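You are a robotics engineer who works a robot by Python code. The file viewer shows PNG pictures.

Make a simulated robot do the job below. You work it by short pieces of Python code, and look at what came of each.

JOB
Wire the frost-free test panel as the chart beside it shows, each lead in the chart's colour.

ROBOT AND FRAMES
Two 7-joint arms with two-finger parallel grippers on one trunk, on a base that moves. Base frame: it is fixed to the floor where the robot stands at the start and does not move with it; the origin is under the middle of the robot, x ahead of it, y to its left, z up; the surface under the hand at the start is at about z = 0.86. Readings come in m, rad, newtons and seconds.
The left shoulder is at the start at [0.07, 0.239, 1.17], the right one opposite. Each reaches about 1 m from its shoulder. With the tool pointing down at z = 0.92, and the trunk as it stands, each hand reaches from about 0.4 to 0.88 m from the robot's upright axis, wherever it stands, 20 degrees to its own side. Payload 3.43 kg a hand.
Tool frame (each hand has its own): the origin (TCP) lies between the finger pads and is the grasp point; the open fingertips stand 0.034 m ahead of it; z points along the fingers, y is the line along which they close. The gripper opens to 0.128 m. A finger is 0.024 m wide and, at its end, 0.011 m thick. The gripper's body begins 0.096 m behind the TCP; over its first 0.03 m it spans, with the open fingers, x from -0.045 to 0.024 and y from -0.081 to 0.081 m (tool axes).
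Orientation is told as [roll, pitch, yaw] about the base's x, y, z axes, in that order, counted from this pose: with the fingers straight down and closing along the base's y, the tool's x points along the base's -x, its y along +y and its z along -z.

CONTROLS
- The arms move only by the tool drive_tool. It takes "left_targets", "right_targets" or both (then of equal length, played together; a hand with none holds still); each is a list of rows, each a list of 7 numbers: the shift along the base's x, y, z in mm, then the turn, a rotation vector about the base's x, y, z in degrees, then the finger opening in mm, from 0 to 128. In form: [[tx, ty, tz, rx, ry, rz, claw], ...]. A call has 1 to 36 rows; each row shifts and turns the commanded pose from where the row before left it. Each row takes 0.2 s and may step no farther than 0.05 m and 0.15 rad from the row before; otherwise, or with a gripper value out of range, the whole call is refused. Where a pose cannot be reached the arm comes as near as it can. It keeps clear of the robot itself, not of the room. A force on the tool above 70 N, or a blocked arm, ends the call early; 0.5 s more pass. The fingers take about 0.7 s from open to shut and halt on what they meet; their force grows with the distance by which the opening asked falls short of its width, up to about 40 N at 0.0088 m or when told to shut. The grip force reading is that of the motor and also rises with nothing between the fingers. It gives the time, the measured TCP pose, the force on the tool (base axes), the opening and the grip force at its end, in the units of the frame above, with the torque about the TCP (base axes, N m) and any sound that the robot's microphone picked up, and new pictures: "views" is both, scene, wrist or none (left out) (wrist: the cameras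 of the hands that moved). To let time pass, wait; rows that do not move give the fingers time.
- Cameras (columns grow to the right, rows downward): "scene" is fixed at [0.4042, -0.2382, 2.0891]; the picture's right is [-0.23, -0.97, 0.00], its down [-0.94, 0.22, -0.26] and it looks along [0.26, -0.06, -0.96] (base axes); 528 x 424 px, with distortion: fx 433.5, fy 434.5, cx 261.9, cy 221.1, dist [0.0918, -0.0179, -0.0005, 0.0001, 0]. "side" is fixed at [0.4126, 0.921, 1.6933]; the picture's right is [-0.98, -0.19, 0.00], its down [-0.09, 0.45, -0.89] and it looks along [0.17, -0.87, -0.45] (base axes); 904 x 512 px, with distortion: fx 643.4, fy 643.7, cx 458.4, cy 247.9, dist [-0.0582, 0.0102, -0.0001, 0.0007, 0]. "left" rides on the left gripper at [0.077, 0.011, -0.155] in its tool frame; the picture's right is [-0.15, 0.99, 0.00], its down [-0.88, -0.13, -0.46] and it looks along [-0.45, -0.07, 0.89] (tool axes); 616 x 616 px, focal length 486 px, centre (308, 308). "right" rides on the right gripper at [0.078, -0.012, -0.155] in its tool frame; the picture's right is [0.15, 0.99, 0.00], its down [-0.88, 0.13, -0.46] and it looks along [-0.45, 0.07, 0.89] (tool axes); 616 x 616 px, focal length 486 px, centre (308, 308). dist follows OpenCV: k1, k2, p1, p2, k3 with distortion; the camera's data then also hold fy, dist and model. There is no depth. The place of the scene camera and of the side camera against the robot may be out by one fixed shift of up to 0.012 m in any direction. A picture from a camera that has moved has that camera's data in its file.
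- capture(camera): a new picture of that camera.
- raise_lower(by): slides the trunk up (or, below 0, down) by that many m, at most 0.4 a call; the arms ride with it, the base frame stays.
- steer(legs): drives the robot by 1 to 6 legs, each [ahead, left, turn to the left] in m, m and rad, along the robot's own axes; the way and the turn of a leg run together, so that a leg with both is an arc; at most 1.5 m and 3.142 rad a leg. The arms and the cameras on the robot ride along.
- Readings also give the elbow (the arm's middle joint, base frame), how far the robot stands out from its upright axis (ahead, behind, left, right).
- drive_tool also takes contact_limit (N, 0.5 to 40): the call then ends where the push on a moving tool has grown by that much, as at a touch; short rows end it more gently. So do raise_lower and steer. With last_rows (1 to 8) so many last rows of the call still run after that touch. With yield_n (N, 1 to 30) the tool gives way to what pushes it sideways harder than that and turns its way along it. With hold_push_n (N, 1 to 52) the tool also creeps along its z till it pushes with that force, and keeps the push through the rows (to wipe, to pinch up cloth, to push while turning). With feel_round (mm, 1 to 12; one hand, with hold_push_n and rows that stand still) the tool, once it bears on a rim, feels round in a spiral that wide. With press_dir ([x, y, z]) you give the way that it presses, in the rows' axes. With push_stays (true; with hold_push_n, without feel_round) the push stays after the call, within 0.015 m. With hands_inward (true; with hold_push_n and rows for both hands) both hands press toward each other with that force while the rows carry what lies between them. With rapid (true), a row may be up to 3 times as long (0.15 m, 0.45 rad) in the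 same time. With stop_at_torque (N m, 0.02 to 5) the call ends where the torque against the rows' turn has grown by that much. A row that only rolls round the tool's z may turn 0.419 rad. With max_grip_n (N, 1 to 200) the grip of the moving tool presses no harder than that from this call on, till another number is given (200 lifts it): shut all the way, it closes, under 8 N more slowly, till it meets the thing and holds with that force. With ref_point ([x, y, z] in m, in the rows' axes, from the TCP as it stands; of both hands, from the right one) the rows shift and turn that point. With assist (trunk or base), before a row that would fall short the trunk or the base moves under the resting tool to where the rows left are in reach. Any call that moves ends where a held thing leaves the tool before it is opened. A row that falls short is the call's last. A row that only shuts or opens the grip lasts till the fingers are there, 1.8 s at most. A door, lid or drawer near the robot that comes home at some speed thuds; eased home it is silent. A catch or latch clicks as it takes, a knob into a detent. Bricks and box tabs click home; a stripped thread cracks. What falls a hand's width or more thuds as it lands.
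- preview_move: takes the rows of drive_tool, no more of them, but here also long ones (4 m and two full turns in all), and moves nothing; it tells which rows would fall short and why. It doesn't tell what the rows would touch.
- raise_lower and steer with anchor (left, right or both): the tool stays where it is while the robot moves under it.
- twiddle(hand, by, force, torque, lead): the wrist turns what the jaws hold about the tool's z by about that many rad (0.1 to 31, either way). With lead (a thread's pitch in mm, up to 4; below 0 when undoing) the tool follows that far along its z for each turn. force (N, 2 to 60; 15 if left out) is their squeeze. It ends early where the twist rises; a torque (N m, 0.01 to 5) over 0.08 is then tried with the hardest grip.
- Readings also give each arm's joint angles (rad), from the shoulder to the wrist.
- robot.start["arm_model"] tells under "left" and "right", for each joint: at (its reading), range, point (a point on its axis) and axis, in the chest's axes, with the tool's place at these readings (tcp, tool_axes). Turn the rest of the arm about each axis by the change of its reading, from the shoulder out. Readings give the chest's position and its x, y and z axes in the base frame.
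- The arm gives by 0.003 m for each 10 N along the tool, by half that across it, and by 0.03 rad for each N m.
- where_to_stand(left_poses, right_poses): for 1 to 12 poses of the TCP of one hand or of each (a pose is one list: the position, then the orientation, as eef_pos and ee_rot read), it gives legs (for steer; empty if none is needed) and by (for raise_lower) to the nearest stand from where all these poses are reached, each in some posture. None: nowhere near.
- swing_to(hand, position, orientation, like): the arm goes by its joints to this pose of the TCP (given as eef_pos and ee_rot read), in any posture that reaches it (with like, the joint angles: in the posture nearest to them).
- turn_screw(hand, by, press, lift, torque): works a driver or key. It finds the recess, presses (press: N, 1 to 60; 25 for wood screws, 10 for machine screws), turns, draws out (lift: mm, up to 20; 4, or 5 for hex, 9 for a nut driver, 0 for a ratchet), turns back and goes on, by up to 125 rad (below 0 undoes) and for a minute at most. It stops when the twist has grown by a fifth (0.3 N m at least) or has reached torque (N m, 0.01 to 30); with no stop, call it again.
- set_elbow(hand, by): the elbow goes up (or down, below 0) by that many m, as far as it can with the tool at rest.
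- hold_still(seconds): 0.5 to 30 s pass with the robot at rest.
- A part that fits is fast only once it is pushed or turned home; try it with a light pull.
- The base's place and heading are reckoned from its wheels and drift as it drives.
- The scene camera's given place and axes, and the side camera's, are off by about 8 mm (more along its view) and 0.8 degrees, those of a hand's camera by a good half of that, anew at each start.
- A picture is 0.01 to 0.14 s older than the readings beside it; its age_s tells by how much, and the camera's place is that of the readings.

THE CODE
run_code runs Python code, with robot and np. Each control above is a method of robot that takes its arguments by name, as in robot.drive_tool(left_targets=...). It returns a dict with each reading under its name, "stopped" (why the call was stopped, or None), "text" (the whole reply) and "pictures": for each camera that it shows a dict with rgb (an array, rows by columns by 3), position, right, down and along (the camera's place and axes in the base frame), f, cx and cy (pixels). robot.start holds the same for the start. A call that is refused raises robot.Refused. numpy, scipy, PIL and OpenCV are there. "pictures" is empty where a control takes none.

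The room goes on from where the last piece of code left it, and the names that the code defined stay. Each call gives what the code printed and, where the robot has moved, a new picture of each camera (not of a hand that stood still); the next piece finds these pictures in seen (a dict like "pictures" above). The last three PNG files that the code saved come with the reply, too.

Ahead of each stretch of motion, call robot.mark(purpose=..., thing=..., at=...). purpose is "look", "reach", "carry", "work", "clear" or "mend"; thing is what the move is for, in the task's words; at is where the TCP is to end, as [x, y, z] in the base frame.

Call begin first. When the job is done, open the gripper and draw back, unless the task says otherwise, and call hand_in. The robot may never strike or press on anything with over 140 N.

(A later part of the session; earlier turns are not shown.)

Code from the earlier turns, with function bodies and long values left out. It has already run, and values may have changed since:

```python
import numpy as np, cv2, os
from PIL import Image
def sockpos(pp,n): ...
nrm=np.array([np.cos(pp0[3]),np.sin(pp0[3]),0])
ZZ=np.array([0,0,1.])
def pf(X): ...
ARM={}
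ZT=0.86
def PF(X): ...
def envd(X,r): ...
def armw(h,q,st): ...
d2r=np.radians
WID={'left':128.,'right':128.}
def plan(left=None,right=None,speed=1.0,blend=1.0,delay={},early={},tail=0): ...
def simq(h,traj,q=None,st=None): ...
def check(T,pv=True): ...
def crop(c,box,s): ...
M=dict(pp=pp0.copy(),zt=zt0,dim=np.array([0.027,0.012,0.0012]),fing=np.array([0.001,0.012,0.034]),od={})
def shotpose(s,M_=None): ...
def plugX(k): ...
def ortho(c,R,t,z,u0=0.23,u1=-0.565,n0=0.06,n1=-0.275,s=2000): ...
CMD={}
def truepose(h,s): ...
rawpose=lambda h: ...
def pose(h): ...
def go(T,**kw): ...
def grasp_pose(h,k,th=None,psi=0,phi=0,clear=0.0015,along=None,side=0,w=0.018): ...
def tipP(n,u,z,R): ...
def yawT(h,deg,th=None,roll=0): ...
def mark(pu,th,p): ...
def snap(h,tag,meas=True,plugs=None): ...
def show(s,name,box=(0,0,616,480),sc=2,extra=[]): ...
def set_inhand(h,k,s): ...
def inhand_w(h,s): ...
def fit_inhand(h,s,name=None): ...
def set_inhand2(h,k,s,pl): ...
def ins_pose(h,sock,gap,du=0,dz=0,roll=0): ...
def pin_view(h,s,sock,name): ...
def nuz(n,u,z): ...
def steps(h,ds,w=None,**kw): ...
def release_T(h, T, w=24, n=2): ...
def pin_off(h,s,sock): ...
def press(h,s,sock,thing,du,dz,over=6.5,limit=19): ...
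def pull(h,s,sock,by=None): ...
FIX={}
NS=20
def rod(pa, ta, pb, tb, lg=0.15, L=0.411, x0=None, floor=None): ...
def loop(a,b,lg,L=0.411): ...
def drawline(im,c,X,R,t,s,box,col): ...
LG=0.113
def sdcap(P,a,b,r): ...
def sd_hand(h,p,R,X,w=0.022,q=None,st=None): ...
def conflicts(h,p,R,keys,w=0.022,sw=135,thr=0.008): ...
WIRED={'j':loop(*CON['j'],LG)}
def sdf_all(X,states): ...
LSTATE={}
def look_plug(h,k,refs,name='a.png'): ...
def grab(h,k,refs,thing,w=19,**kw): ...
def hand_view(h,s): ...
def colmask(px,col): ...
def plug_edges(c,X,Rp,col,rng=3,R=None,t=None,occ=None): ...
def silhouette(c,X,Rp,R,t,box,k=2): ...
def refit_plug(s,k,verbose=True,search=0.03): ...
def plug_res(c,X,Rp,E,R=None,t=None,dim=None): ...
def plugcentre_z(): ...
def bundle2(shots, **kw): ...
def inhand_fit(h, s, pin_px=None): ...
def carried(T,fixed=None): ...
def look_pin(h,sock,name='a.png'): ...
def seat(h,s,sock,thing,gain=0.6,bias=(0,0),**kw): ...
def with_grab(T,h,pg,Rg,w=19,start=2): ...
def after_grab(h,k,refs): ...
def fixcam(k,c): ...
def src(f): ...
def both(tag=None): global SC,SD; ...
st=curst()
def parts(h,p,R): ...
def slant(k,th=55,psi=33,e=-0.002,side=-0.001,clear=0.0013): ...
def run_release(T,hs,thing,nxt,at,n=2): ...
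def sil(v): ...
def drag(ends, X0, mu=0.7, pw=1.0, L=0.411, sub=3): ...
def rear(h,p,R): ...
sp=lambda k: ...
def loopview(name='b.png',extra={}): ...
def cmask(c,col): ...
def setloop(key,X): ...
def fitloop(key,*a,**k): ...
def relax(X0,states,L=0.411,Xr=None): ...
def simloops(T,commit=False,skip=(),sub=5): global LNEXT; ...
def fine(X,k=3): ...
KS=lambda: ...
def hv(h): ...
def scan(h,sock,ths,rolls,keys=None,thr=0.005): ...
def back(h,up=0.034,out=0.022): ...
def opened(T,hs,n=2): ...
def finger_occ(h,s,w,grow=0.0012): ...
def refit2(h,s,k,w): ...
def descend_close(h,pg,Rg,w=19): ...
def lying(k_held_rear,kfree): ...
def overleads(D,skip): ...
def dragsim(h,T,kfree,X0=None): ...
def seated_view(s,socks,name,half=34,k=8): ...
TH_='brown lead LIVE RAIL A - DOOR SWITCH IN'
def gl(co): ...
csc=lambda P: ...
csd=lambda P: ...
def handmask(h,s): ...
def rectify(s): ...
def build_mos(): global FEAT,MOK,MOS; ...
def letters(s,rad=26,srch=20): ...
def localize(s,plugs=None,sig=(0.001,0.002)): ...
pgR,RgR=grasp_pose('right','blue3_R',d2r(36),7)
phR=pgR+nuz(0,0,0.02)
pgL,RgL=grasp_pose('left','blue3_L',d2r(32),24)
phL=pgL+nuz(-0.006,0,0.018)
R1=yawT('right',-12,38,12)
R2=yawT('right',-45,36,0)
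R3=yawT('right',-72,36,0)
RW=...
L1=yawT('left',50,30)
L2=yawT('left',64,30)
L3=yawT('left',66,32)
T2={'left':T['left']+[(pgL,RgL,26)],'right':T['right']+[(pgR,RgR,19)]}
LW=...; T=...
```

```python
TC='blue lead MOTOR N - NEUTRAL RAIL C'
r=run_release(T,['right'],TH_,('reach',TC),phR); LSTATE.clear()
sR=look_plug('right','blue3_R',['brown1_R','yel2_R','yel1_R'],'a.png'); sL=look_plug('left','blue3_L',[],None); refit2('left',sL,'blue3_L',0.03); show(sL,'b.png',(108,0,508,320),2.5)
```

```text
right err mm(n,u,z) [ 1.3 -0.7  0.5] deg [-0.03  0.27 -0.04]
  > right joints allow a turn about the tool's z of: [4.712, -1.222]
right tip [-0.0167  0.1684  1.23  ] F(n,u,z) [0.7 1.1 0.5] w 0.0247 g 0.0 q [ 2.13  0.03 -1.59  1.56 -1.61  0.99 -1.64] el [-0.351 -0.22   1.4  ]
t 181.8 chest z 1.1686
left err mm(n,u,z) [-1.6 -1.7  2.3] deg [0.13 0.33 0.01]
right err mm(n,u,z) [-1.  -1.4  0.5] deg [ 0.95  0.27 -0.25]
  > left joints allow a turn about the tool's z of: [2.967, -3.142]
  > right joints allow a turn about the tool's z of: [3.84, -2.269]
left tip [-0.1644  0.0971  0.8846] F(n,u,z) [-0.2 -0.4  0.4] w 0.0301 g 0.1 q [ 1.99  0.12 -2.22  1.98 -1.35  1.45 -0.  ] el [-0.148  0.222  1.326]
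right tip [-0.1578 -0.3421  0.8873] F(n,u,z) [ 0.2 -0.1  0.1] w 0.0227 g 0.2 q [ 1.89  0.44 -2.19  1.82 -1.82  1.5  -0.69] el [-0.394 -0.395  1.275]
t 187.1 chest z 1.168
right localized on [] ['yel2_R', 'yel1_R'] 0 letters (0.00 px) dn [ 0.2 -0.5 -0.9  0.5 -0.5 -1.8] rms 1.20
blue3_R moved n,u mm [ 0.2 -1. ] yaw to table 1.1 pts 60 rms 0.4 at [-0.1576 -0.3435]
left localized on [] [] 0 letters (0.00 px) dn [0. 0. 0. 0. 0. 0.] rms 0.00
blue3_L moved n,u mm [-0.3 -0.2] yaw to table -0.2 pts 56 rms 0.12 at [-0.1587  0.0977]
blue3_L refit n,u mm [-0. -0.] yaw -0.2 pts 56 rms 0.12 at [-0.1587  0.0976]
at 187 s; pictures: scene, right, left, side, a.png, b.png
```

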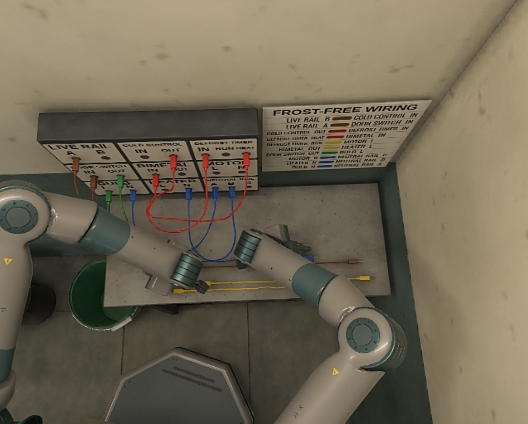

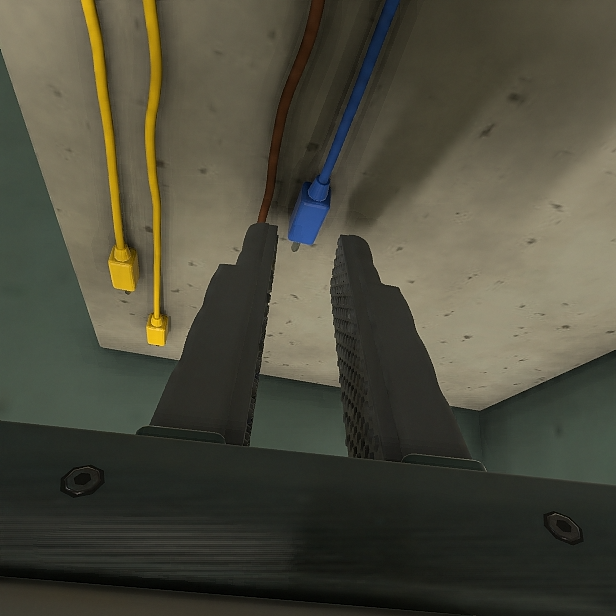

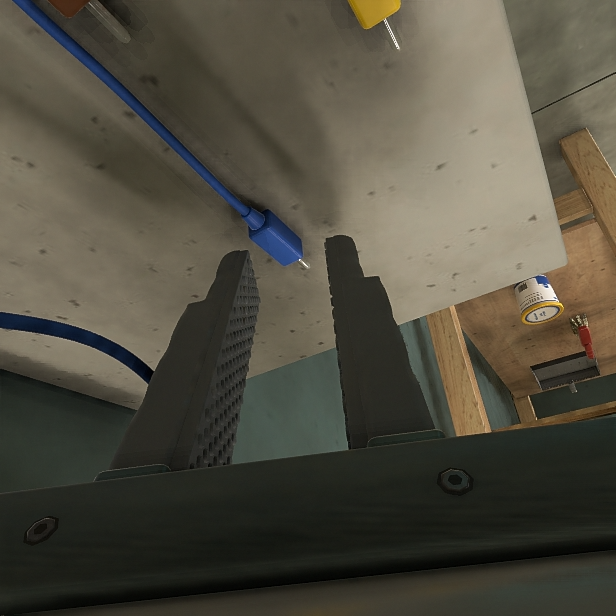

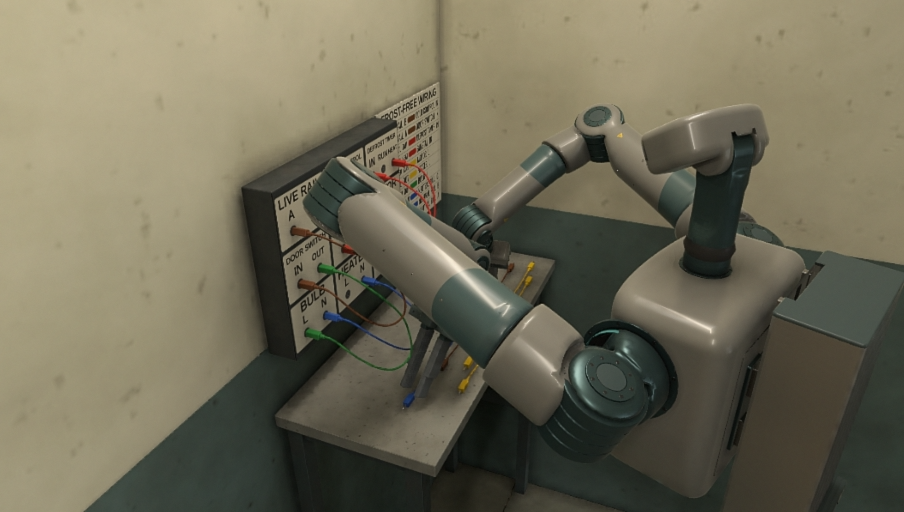

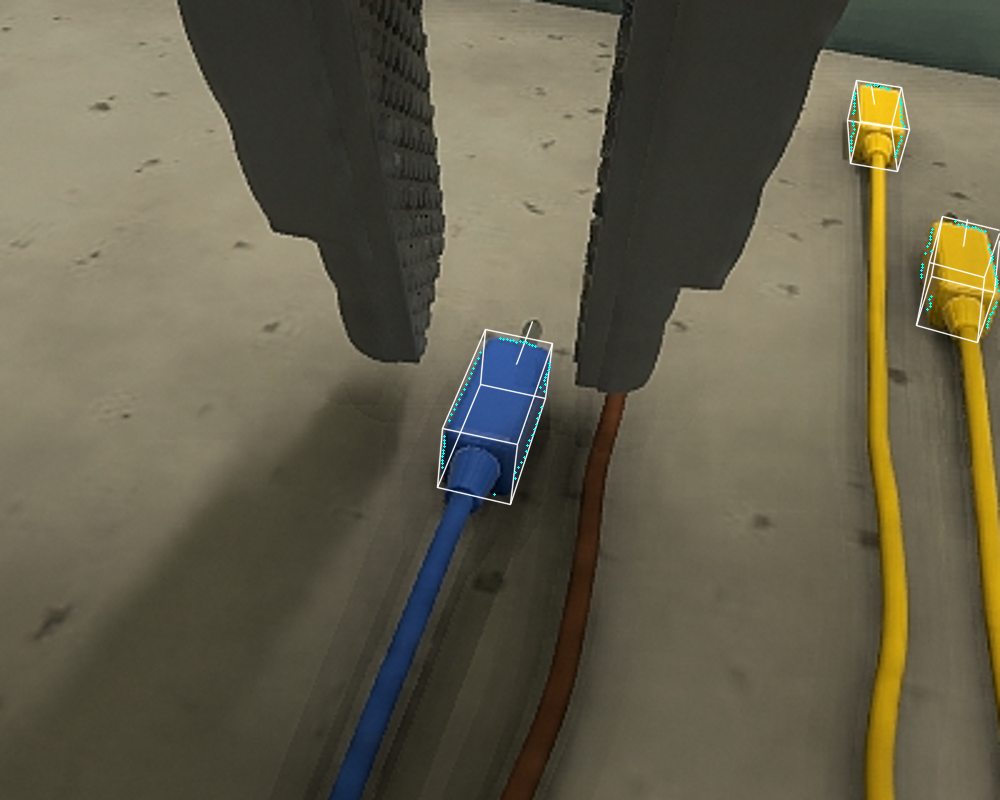

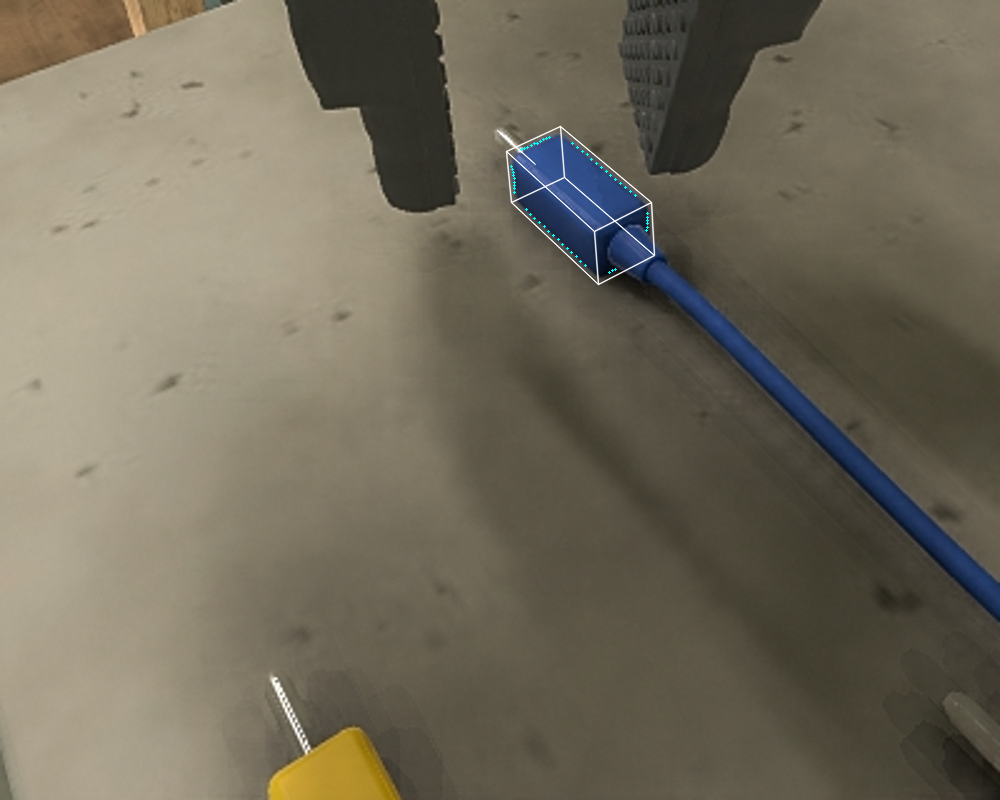

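```python
localize(sR,['yel1_R','blue3_R']); refit_plug(sR,'yel2_R',search=0.005)
pgL,RgL=grasp_pose('left','blue3_L',d2r(32),21,0,0.0012,0.0008); T=plan(left=[(pgL,RgL,27)]); check(T,False); simloops(T)
g=grab('left','blue3_L',[],TC,w=27,th=d2r(32),psi=21,clear=0.0012,along=0.0008)
Image.fromarray(hand_view('left',g)).save('b.png'); inhand_fit('left',g)
sR=look_plug('right','blue3_R',['yel2_R','yel1_R'],'a.png')
R_,t_=shotpose(sR); Image.fromarray(ortho(sR['c'],R_,t_,ZT+0.002,-0.27,-0.45,-0.12,-0.26,5000)).save('c.png')
```

```text
right localized on [] ['yel1_R', 'blue3_R'] 0 letters (0.00 px) dn [ 0.   0.3 -0.2  1.4 -0.8 -0.8] rms 0.43
yel2_R moved n,u mm [-0.1 -0.2] yaw to table -0.2 pts 54 rms 0.64 at [-0.2382 -0.4213]
left rows 2 {'h_table': 29} jointmargin 0.32 (j3) qend [ 1.95  0.12 -2.25  1.93 -1.37  1.43  0.01]
arm-arm min 38 mm at row 2; tips apart max 0.438
 loop j min gap 17 mm, max push 0 mm, end [0. 0. 0.] 
 loop a min gap 1 mm, max push 5 mm, end [ 4. -1. -4.] 1:l.fing/0 2:l.fing/3
 loop b min gap 13 mm, max push 0 mm, end [0. 0. 0.] 
 loop h min gap 8 mm, max push 0 mm, end [0. 0. 0.] 
clear {'panel': 120, 'wall': 174, 'rwall': 464, 'table': 29}
left err mm(n,u,z) [-0.6 -0.4 -0.1] deg [ 0.02 -0.13 -0.24]
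  > left joints allow a turn about the tool's z of: [2.967, -3.142]
left tip [-0.1587  0.0984  0.8663] F(n,u,z) [-0.9  0.7  2.3] w 0.0108 g 40.3 q [ 1.95  0.12 -2.24  1.94 -1.37  1.44  0.03] el [-0.142  0.221  1.307]
t 188.9 chest z 1.168
left localized on [] [] 0 letters (0.00 px) dn [0. 0. 0. 0. 0. 0.] rms 0.00
in hand left [0.0006 0.     0.0341] 32.001623113685675
left front edge off 1.27 px -> along 0.45 up 0.34 mm
right localized on [] ['yel2_R', 'yel1_R'] 0 letters (0.00 px) dn [-0.3  0.2 -0.6  1.3 -0.1  0.3] rms 0.50
blue3_R moved n,u mm [-0.6  5.5] yaw to table 0.4 pts 61 rms 0.29 at [-0.1581 -0.338 ]
at 189 s; pictures: scene, left, side, b.png, a.png, c.png
```

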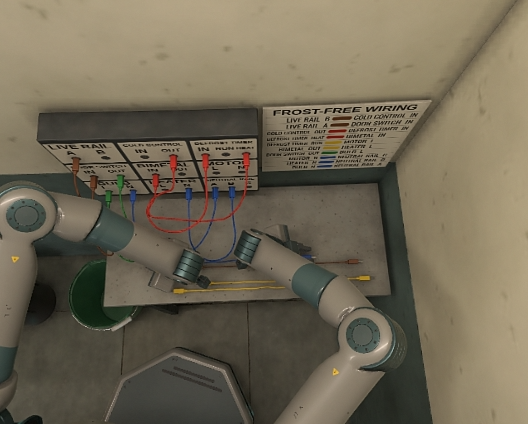

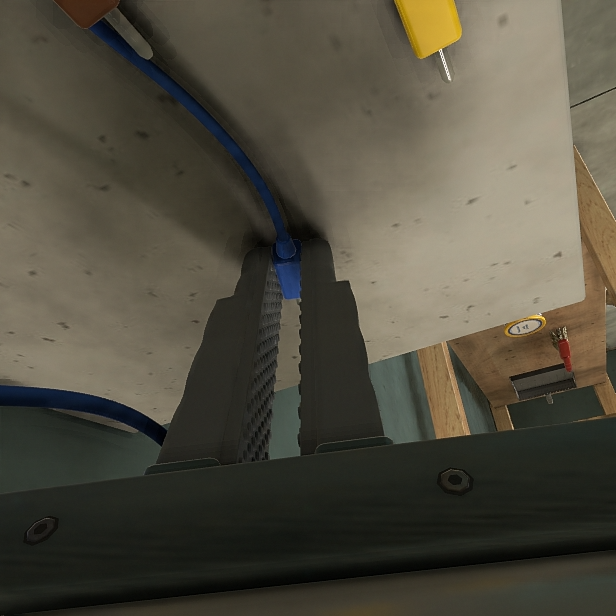

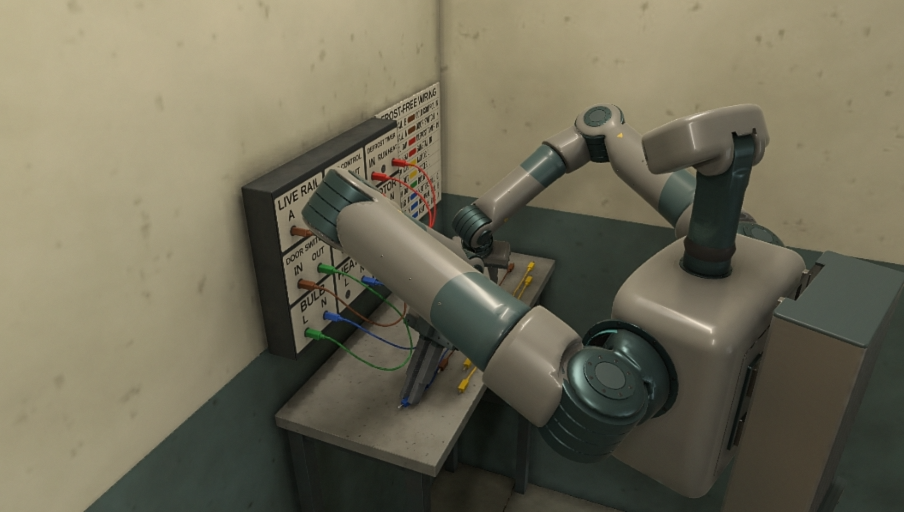

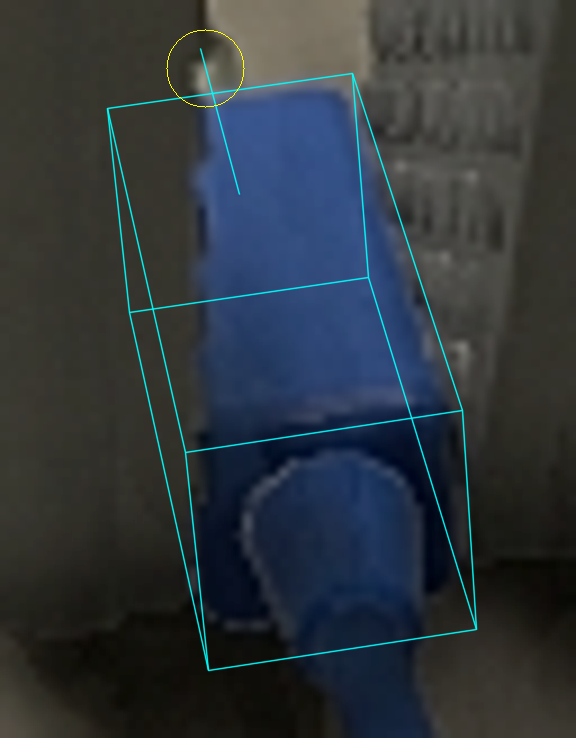

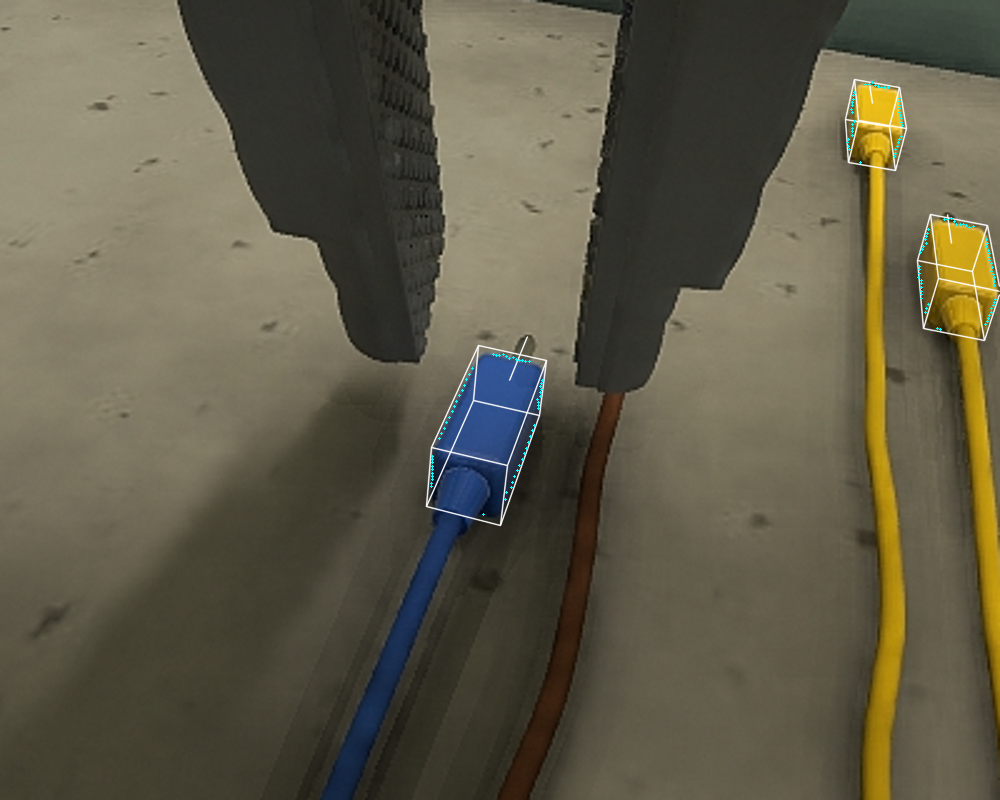

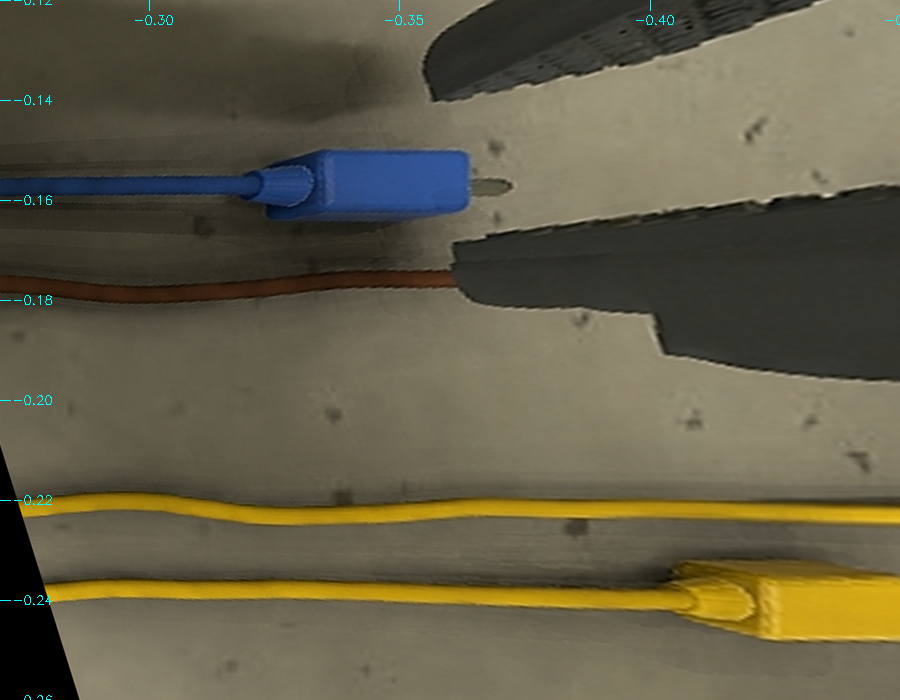

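```python
pgR,RgR=grasp_pose('right','blue3_R',d2r(36),2,0,0.0012,None,0.001); T=plan(right=[(pgR,RgR,17.5)]); check(T,False); simloops(T)
g=grab('right','blue3_R',['yel2_R','yel1_R'],TC,w=17.5,th=d2r(36),psi=2,clear=0.0012,side=0.001)
inhand_fit('right',g); Image.fromarray(hand_view('right',g)).save('a.png')
both(); V=[(SC,*FIX['scene']),(SD,*FIX['side'])]; fitloop('h',V,maxd=0.012); loopview('b.png')
```

```text
right rows 3 {'h_table': 28} jointmargin 0.37 (j3) qend [ 1.84  0.39 -2.2   1.75 -1.8   1.52 -0.61]
arm-arm min 37 mm at row 1; tips apart max 0.438
 loop a min gap 6 mm, max push 0 mm, end [0. 0. 0.] 
 loop b min gap 13 mm, max push 0 mm, end [0. 0. 0.] 
 loop h min gap 10 mm, max push 0 mm, end [0. 0. 0.] 
clear {'panel': 102, 'wall': 154, 'rwall': 235, 'table': 28}
right err mm(n,u,z) [-0.6 -0.1  3.2] deg [-0.62  0.   -0.38]
  > right joints allow a turn about the tool's z of: [3.84, -2.443]
right tip [-0.1571 -0.3376  0.867 ] F(n,u,z) [-2.5 -1.9  5.1] w 0.0109 g 40.0 q [ 1.84  0.39 -2.2   1.76 -1.8   1.53 -0.6 ] el [-0.379 -0.381  1.26 ]
t 191.2 chest z 1.1681
right localized on [] ['yel2_R', 'yel1_R'] 0 letters (0.00 px) dn [-0.1 -0.1  0.1  0.6  0.1  0.8] rms 0.70
in hand right [0.0012 0.     0.0381] 36.544327584704995
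right front edge off 1.18 px -> along 0.39 up 0.33 mm
h moved up to 21 mm; out to n -0.194, low z 1.079, u 0.158..0.170
at 191 s; pictures: scene, right, side, a.png, b.png
```

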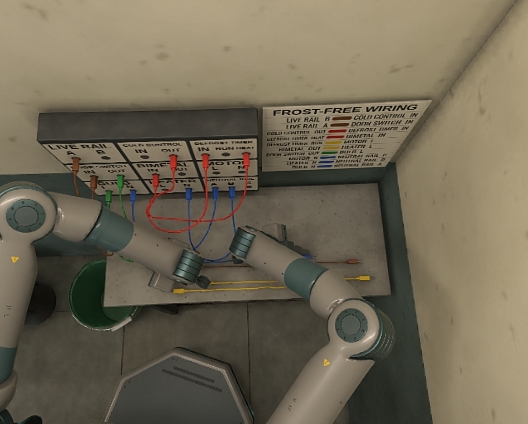

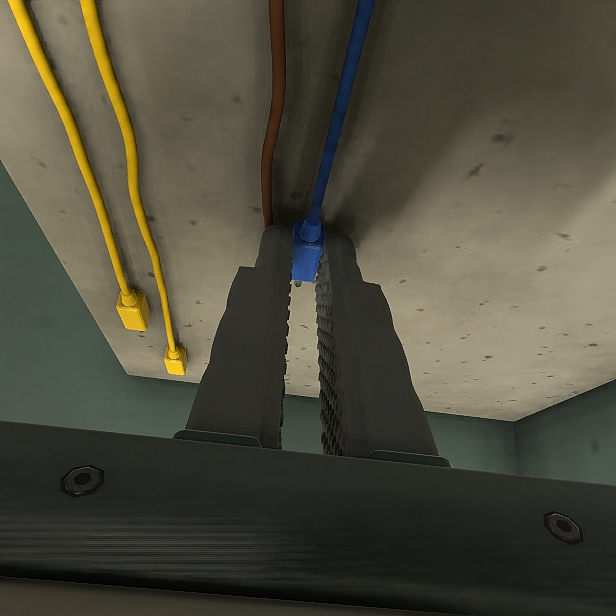

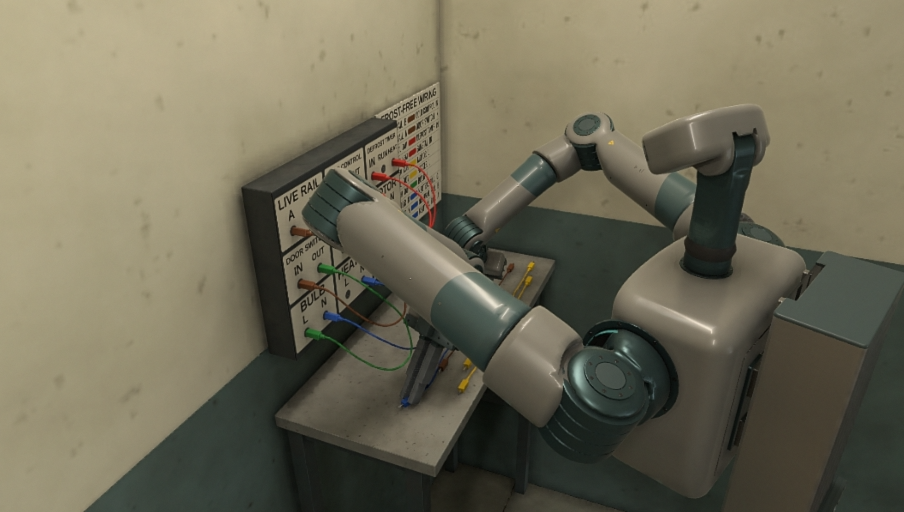

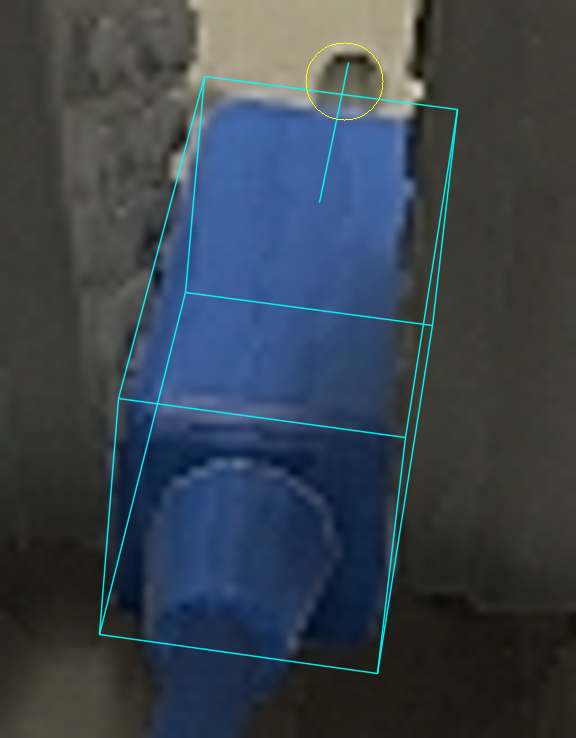

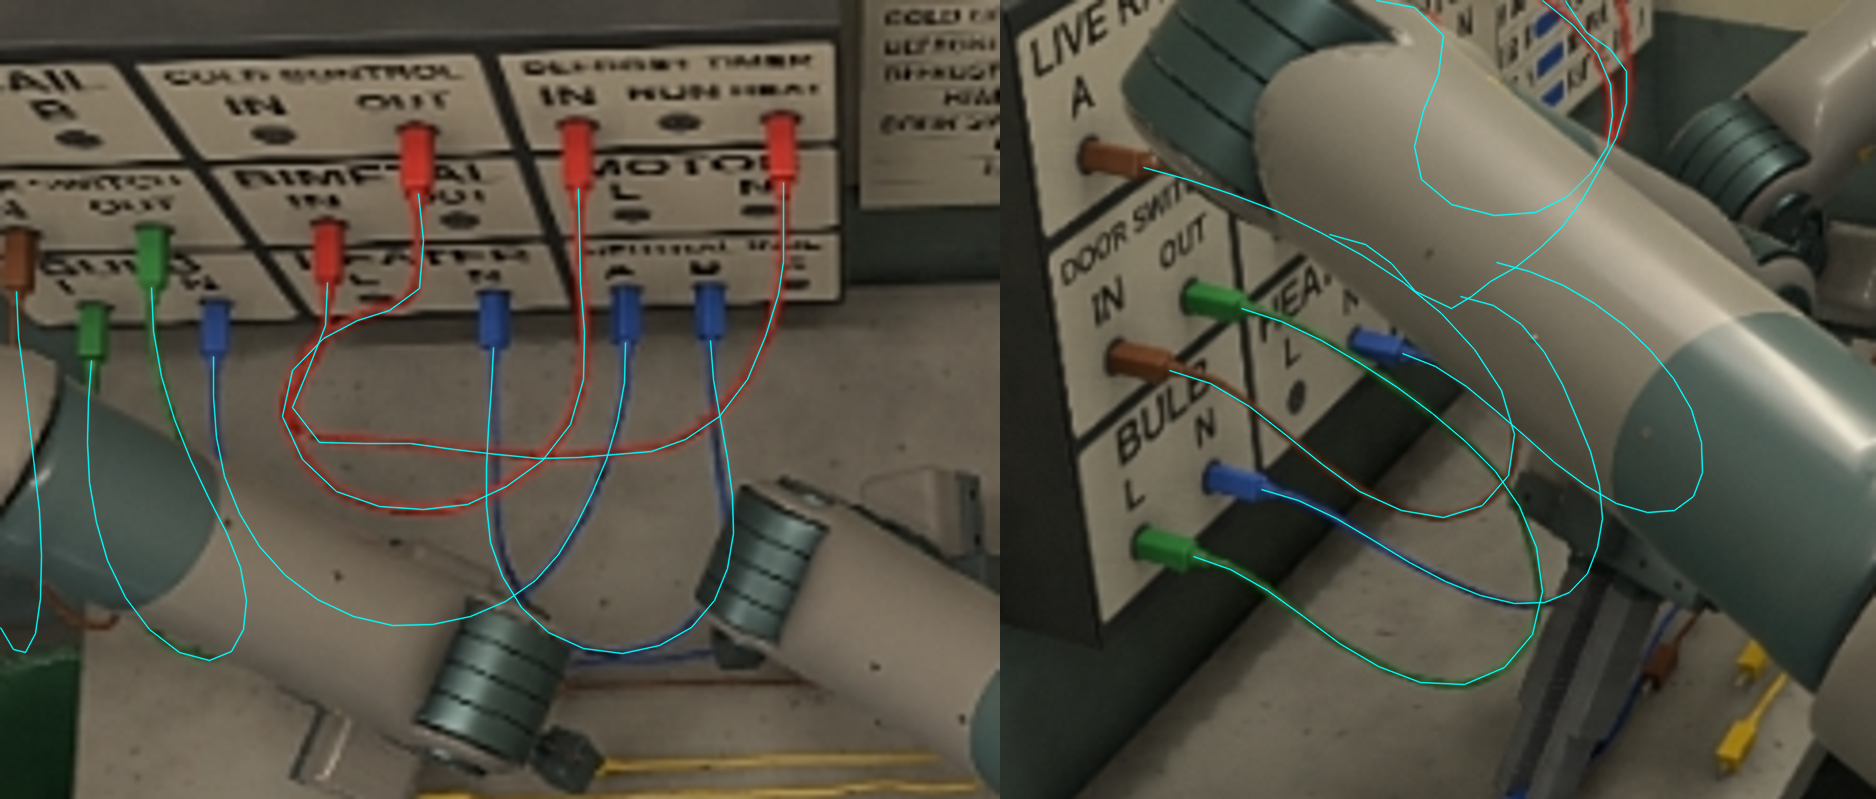

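```python
fitloop('h',V,[(*V[0],csc([(17,330),(45,585),(80,620),(110,620)])),(*V[1],csd([(1250,402),(1330,470),(1400,510),(1445,517),(1495,495),(1513,440)]))],its=6,maxd=0.005)
def WP(h,*ws): return [(tipP(*w_[:3],yawT(h,w_[3],w_[4],w_[5] if len(w_)>5 else 0)),yawT(h,w_[3],w_[4],w_[5] if len(w_)>5 else 0),w_[6] if len(w_)>6 else None) for w_ in ws]
def chords(T): return [int(1000*np.linalg.norm(rear('left',*a[:2])[0]-rear('right',*b[:2])[0])) for a,b in zip(T['left'],T['right'])]
def elb(T): return [int(envd(*armw('right',q,st))['rwall']*1000) for q in simq('right',T['right'])]
pB,RB=ins_pose('right','NR_C',0.006,roll=22)
LW=WP('left',(-0.182,0.083,0.915,55,32),(-0.20,0.03,1.03,30,30,-5),(-0.175,-0.06,1.185,5,32,-18))
RW=WP('right',(-0.172,-0.325,0.915,-66,36),(-0.125,-0.275,0.985,-35,36,6),(-0.06,-0.205,1.015,-10,36,18))+[(pB,RB,0)]
T=plan(left=LW,right=RW,speed=0.7); check(T); simloops(T); Xc=carried(T); print(chords(T),elb(T)); print(np.round(PF(Xc)[::4],3).tolist())
```

```text
h moved up to 44 mm; out to n -0.180, low z 1.076, u 0.121..0.175
left rows 19 {'h_table': 28} jointmargin 0.32 (j3) qend [ 2.36  0.28 -1.74  2.04 -1.49  1.38 -0.86]
right rows 19 {'h_panel': 46, 'h_table': 30, 'a_rwall': 49} jointmargin 0.36 (j3) qend [ 1.98  0.66 -2.    1.81 -1.54  0.64 -2.18]
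arm-arm min 37 mm at row 2; tips apart max 0.430
preview: every row is in reach
 loop g min gap 10 mm, max push 0 mm, end [0. 0. 0.] 
 loop a min gap 7 mm, max push 0 mm, end [0. 0. 0.] 
 loop b min gap 13 mm, max push 0 mm, end [0. 0. 0.] 
 loop h min gap 19 mm, max push 0 mm, end [0. 0. 0.] 
 carried cable: height over table [1, 1, 1, 1, 5, 13, 23, 34, 46, 59, 72, 83, 93, 103, 112, 122, 132, 143, 150, 152] max chord 0.410 {}
[409, 407, 402, 395, 387, 377, 364, 351, 337, 324, 311, 296, 281, 267, 256, 247, 243, 242, 244, 245] [123, 120, 114, 106, 98, 91, 86, 81, 76, 71, 66, 61, 57, 53, 51, 50, 49, 49, 50, 49]
[[-0.189, -0.061, 1.185], [-0.252, -0.079, 1.142], [-0.256, -0.112, 1.069], [-0.206, -0.149, 1.019], [-0.129, -0.175, 1.014], [-0.048, -0.183, 1.026]]
at 191 s; pictures: scene, side
```

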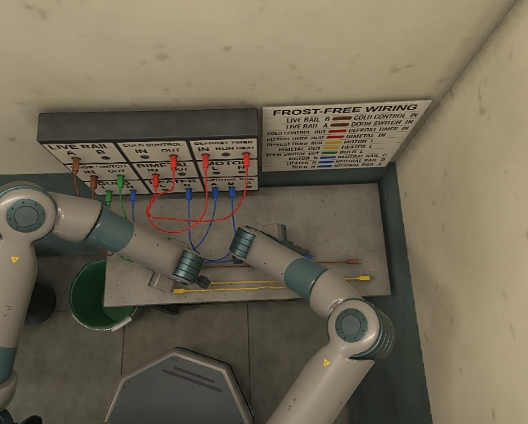

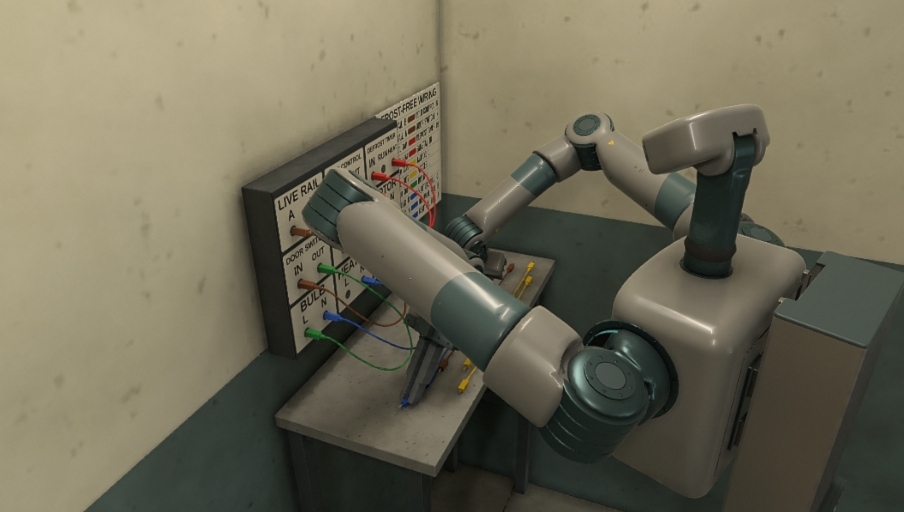

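```python
def carried_all(T,fixed=None):
    out=[];X=None
    for i in range(len(T[next(iter(T))])):
        e=[]
        for h in ARM: e+=[sockpos(M['pp'],fixed[h])-0.028*nrm,-nrm] if fixed and h in fixed else list(rear(h,*(T[h][i] if h in T else pose(h))[:2]))
        if X is not None: t=np.linspace(0,1,NS+1)[:,None]; X=X+(1-t)*(e[0]-X[0])+t*(e[2]-X[-1])
        X=rod(*e,LG,0.411,X); out.append(X)
    return out
LW=WP('left',(-0.172,0.094,0.925,68,32),(-0.195,0.06,1.0,42,31,-3),(-0.195,0.0,1.11,18,31,-10),(-0.175,-0.06,1.185,5,32,-18))
RW=WP('right',(-0.168,-0.334,0.925,-84,36),(-0.15,-0.30,0.99,-50,36,3),(-0.06,-0.21,1.015,-10,36,18))+[(pB,RB,0)]
T=plan(left=LW,right=RW,speed=0.7,blend=0.6); check(T); simloops(T); Xc=carried(T); print(chords(T),elb(T)); D=carried_all(T); print(overleads(D[2:],'blue3'))
```

```text
left rows 20 {'h_table': 28} jointmargin 0.32 (j3) qend [ 2.35  0.28 -1.73  2.04 -1.49  1.39 -0.86]
right rows 20 {'h_panel': 46, 'h_table': 30, 'a_rwall': 44} jointmargin 0.37 (j3) qend [ 1.95  0.67 -1.96  1.81 -1.56  0.67 -2.18]
arm-arm min 25 mm at row 3; tips apart max 0.430
preview: every row is in reach
 loop j min gap 19 mm, max push 0 mm, end [0. 0. 0.] 
 loop g min gap 10 mm, max push 0 mm, end [0. 0. 0.] 
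 loop a min gap 6 mm, max push 0 mm, end [0. 0. 0.] 
 loop b min gap 14 mm, max push 0 mm, end [0. 0. 0.] 
 loop h min gap 19 mm, max push 0 mm, end [0. 0. 0.] 
 carried cable: height over table [1, 1, 13, 27, 33, 38, 46, 55, 65, 74, 82, 89, 97, 105, 113, 120, 128, 135, 144, 150, 152] max chord 0.410 {}
[409, 408, 406, 400, 390, 381, 372, 362, 353, 342, 328, 313, 299, 288, 279, 270, 261, 253, 247, 245, 245] [123, 120, 115, 108, 103, 98, 92, 86, 80, 74, 68, 63, 58, 53, 50, 47, 44, 44, 45, 46, 46]
{'brown1_L': 6, 'brown1': 8}
at 191 s; pictures: scene, side
```

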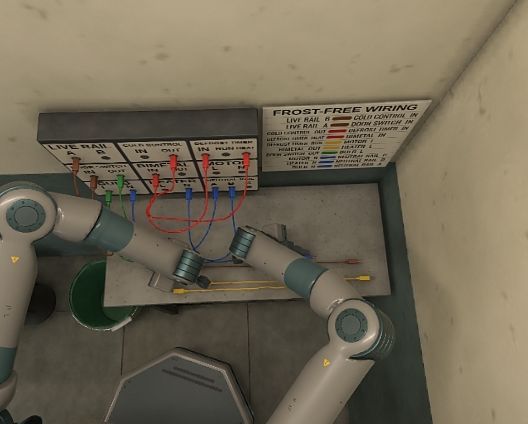

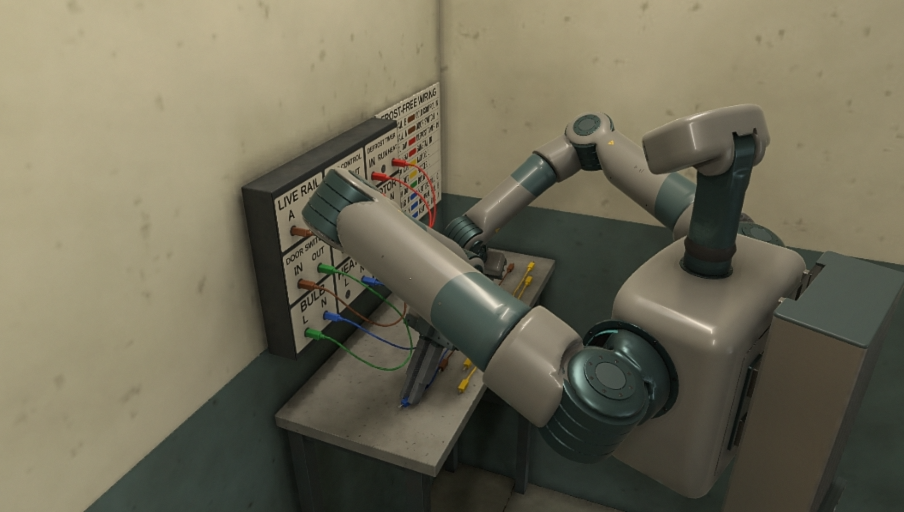

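```python
CMD['right']=(CMD['right'][0]-0.0018*ZZ,CMD['right'][1])
T=plan(left=LW,right=RW,speed=0.7,blend=0.6)
mark('carry',TC,pB); r=go(T)
sR=look_pin('right','NR_C','a.png')
```

```text
left err mm(n,u,z) [ 0.3 -1.8  0.4] deg [ 0.07  0.25 -0.09]
right err mm(n,u,z) [-0.9 -0.9 -1.3] deg [0.3  0.16 0.2 ]
  > left joints allow a turn about the tool's z of: [2.094, -3.84]
  > right joints allow a turn about the tool's z of: [5.585, -0.698]
left tip [-0.175 -0.06   1.185] F(n,u,z) [ 0.8 -0.6  0.1] w 0.0108 g 39.6 q [ 2.36  0.28 -1.72  2.05 -1.49  1.4  -0.86] el [-0.219  0.315  1.461]
right tip [-0.0358 -0.1847  1.0292] F(n,u,z) [-0.   0.2  0. ] w 0.0109 g 40.0 q [ 1.96  0.68 -1.96  1.83 -1.56  0.67 -2.17] el [-0.478 -0.456  1.29 ]
t 195.7 chest z 1.1677
right localized on ['M_L'] [] 5 letters (0.09 px) dn [ 0.3  0.9  0.3  1.  -0.3  0.5] rms 0.32
right front edge off 1.25 px -> along 0.42 up 0.35 mm
right pin tip - socket (n,u,z) mm [-7.54 -0.9  -1.28] axis yaw,pitch deg [ 0.2 -0.1] box [268 221 328 311]
at 196 s; pictures: scene, right, left, side, a.png
```

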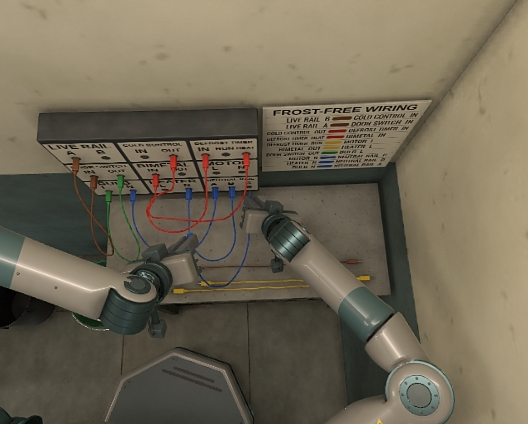

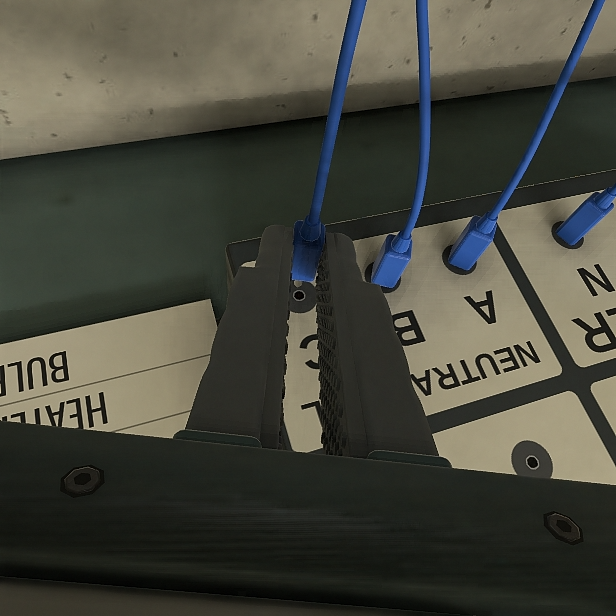

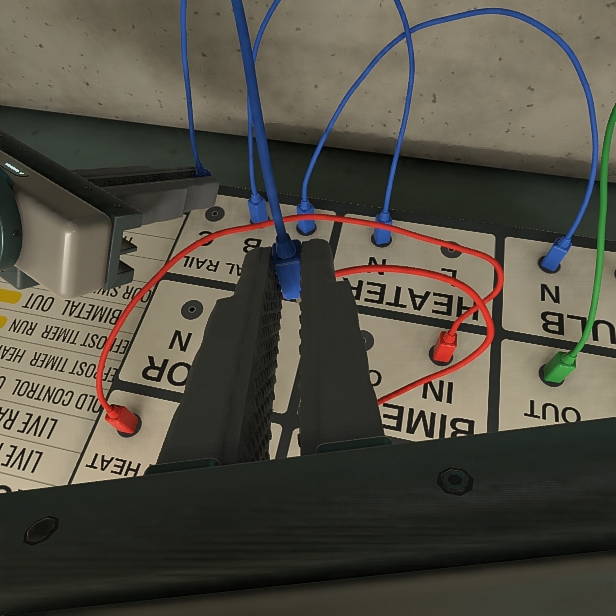

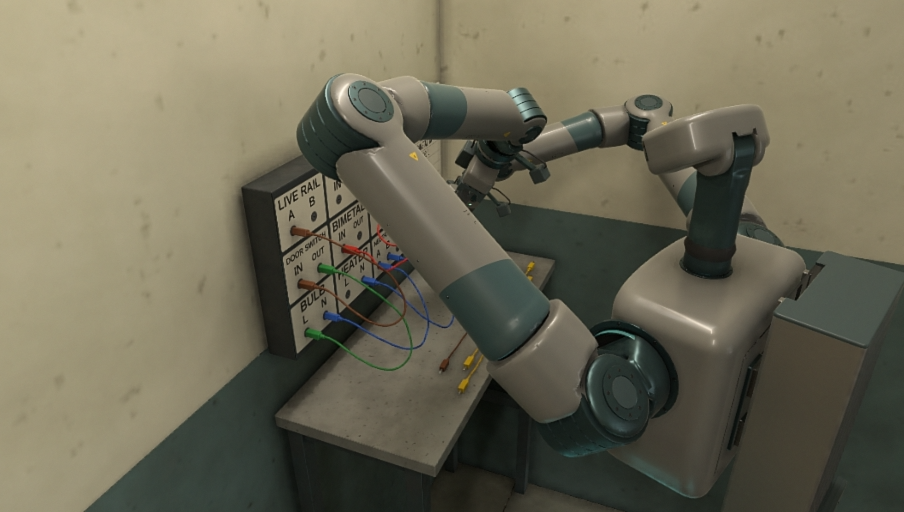

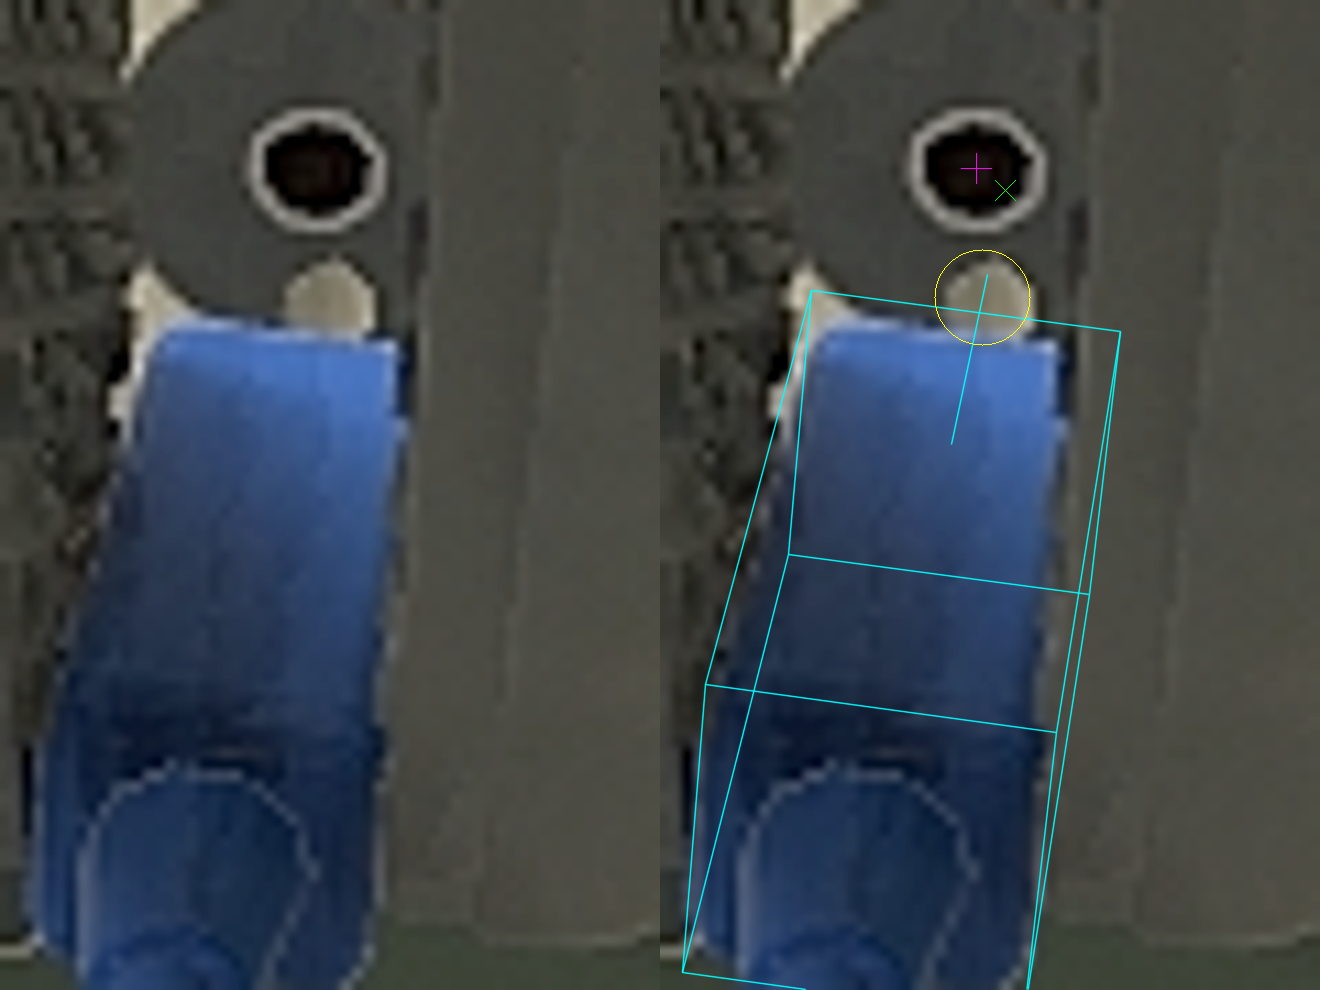

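```python
s3=seat('right',sR,'NR_C',TC,gain=0.75,bias=(0.3,0.1))
sw_=snap('left','wait_M_N',meas=False); localize(sw_); both()
V=[(SC,*FIX['scene']),(SD,*FIX['side']),(sw_['c'],*shotpose(sw_))]
for k in 'gjh': fitloop(k,V,maxd=0.008,wb=0.6)
def handloops(s,name='c.png',k=1.6):
    box=np.array([0,0,616,616]); im=crop(s['c'],box,k).copy()
    for key,X in WIRED.items(): drawline(im,s['c'],X,*shotpose(s),k,box,(0,255,255))
    Image.fromarray(im[::-1,::-1]).save(name)
handloops(sw_)
for k in 'gj': print(k,np.round(PF(WIRED[k])[::2],3).tolist())
```

```text
right err mm(n,u,z) [-5.1 -0.7  2. ] deg [0.17 0.65 0.31]
  > right joints allow a turn about the tool's z of: [5.76, -0.698]
  > heard: snap
right tip [-0.0097 -0.1848  1.029 ] F(n,u,z) [-12.    1.8   0.3] w 0.0107 g 40.5 q [ 1.93  0.63 -1.93  1.73 -1.49  0.69 -2.26] el [-0.457 -0.448  1.287]
t 198.3 chest z 1.168
right localized on ['M_L'] [] 3 letters (0.05 px) dn [ 1.1 -0.6  1.1  0.4 -0.7 -0.8] rms 0.48
depth [15.81  0.67 -0.67]
right err mm(n,u,z) [ 2.3 -0.5  1.5] deg [ 0.08 -0.07  0.  ]
  > right joints allow a turn about the tool's z of: [5.76, -0.698]
right tip [-0.0176 -0.1848  1.029 ] F(n,u,z) [2.8 2.1 0.2] w 0.0107 g 39.4 q [ 1.95  0.64 -1.96  1.75 -1.52  0.66 -2.22] el [-0.457 -0.446  1.294]
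t 199.2 chest z 1.1694
right localized on ['M_L'] [] 6 letters (0.10 px) dn [ 0.2 -0.2 -0.3  0.2  0.5  0.2] rms 0.24
depth after pull [16.    0.66 -0.51]
left localized on ['H_L', 'BM_OUT', 'M_N'] [] 11 letters (0.05 px) dn [-0.5  0.3 -0.5  0.9  0.6 -0.3] rms 0.22
g moved up to 26 mm; out to n -0.116, low z 1.095, u -0.184..0.049
j moved up to 5 mm; out to n -0.147, low z 1.152, u -0.098..0.040
h moved up to 9 mm; out to n -0.179, low z 1.077, u 0.120..0.177
g [[-0.028, 0.03, 1.126], [-0.067, 0.038, 1.121], [-0.097, 0.039, 1.102], [-0.098, -0.001, 1.097], [-0.104, -0.042, 1.096], [-0.11, -0.082, 1.105], [-0.115, -0.116, 1.126], [-0.113, -0.145, 1.156], [-0.089, -0.17, 1.178], [-0.065, -0.183, 1.208], [-0.028, -0.183, 1.226]]
j [[-0.028, -0.03, 1.226], [-0.064, -0.028, 1.211], [-0.067, 0.002, 1.184], [-0.083, 0.034, 1.165], [-0.12, 0.032, 1.155], [-0.143, -0.001, 1.153], [-0.146, -0.041, 1.162], [-0.132, -0.076, 1.178], [-0.103, -0.096, 1.198], [-0.068, -0.097, 1.219], [-0.028, -0.098, 1.226]]
at 199 s; pictures: scene, right, side, c.png
```

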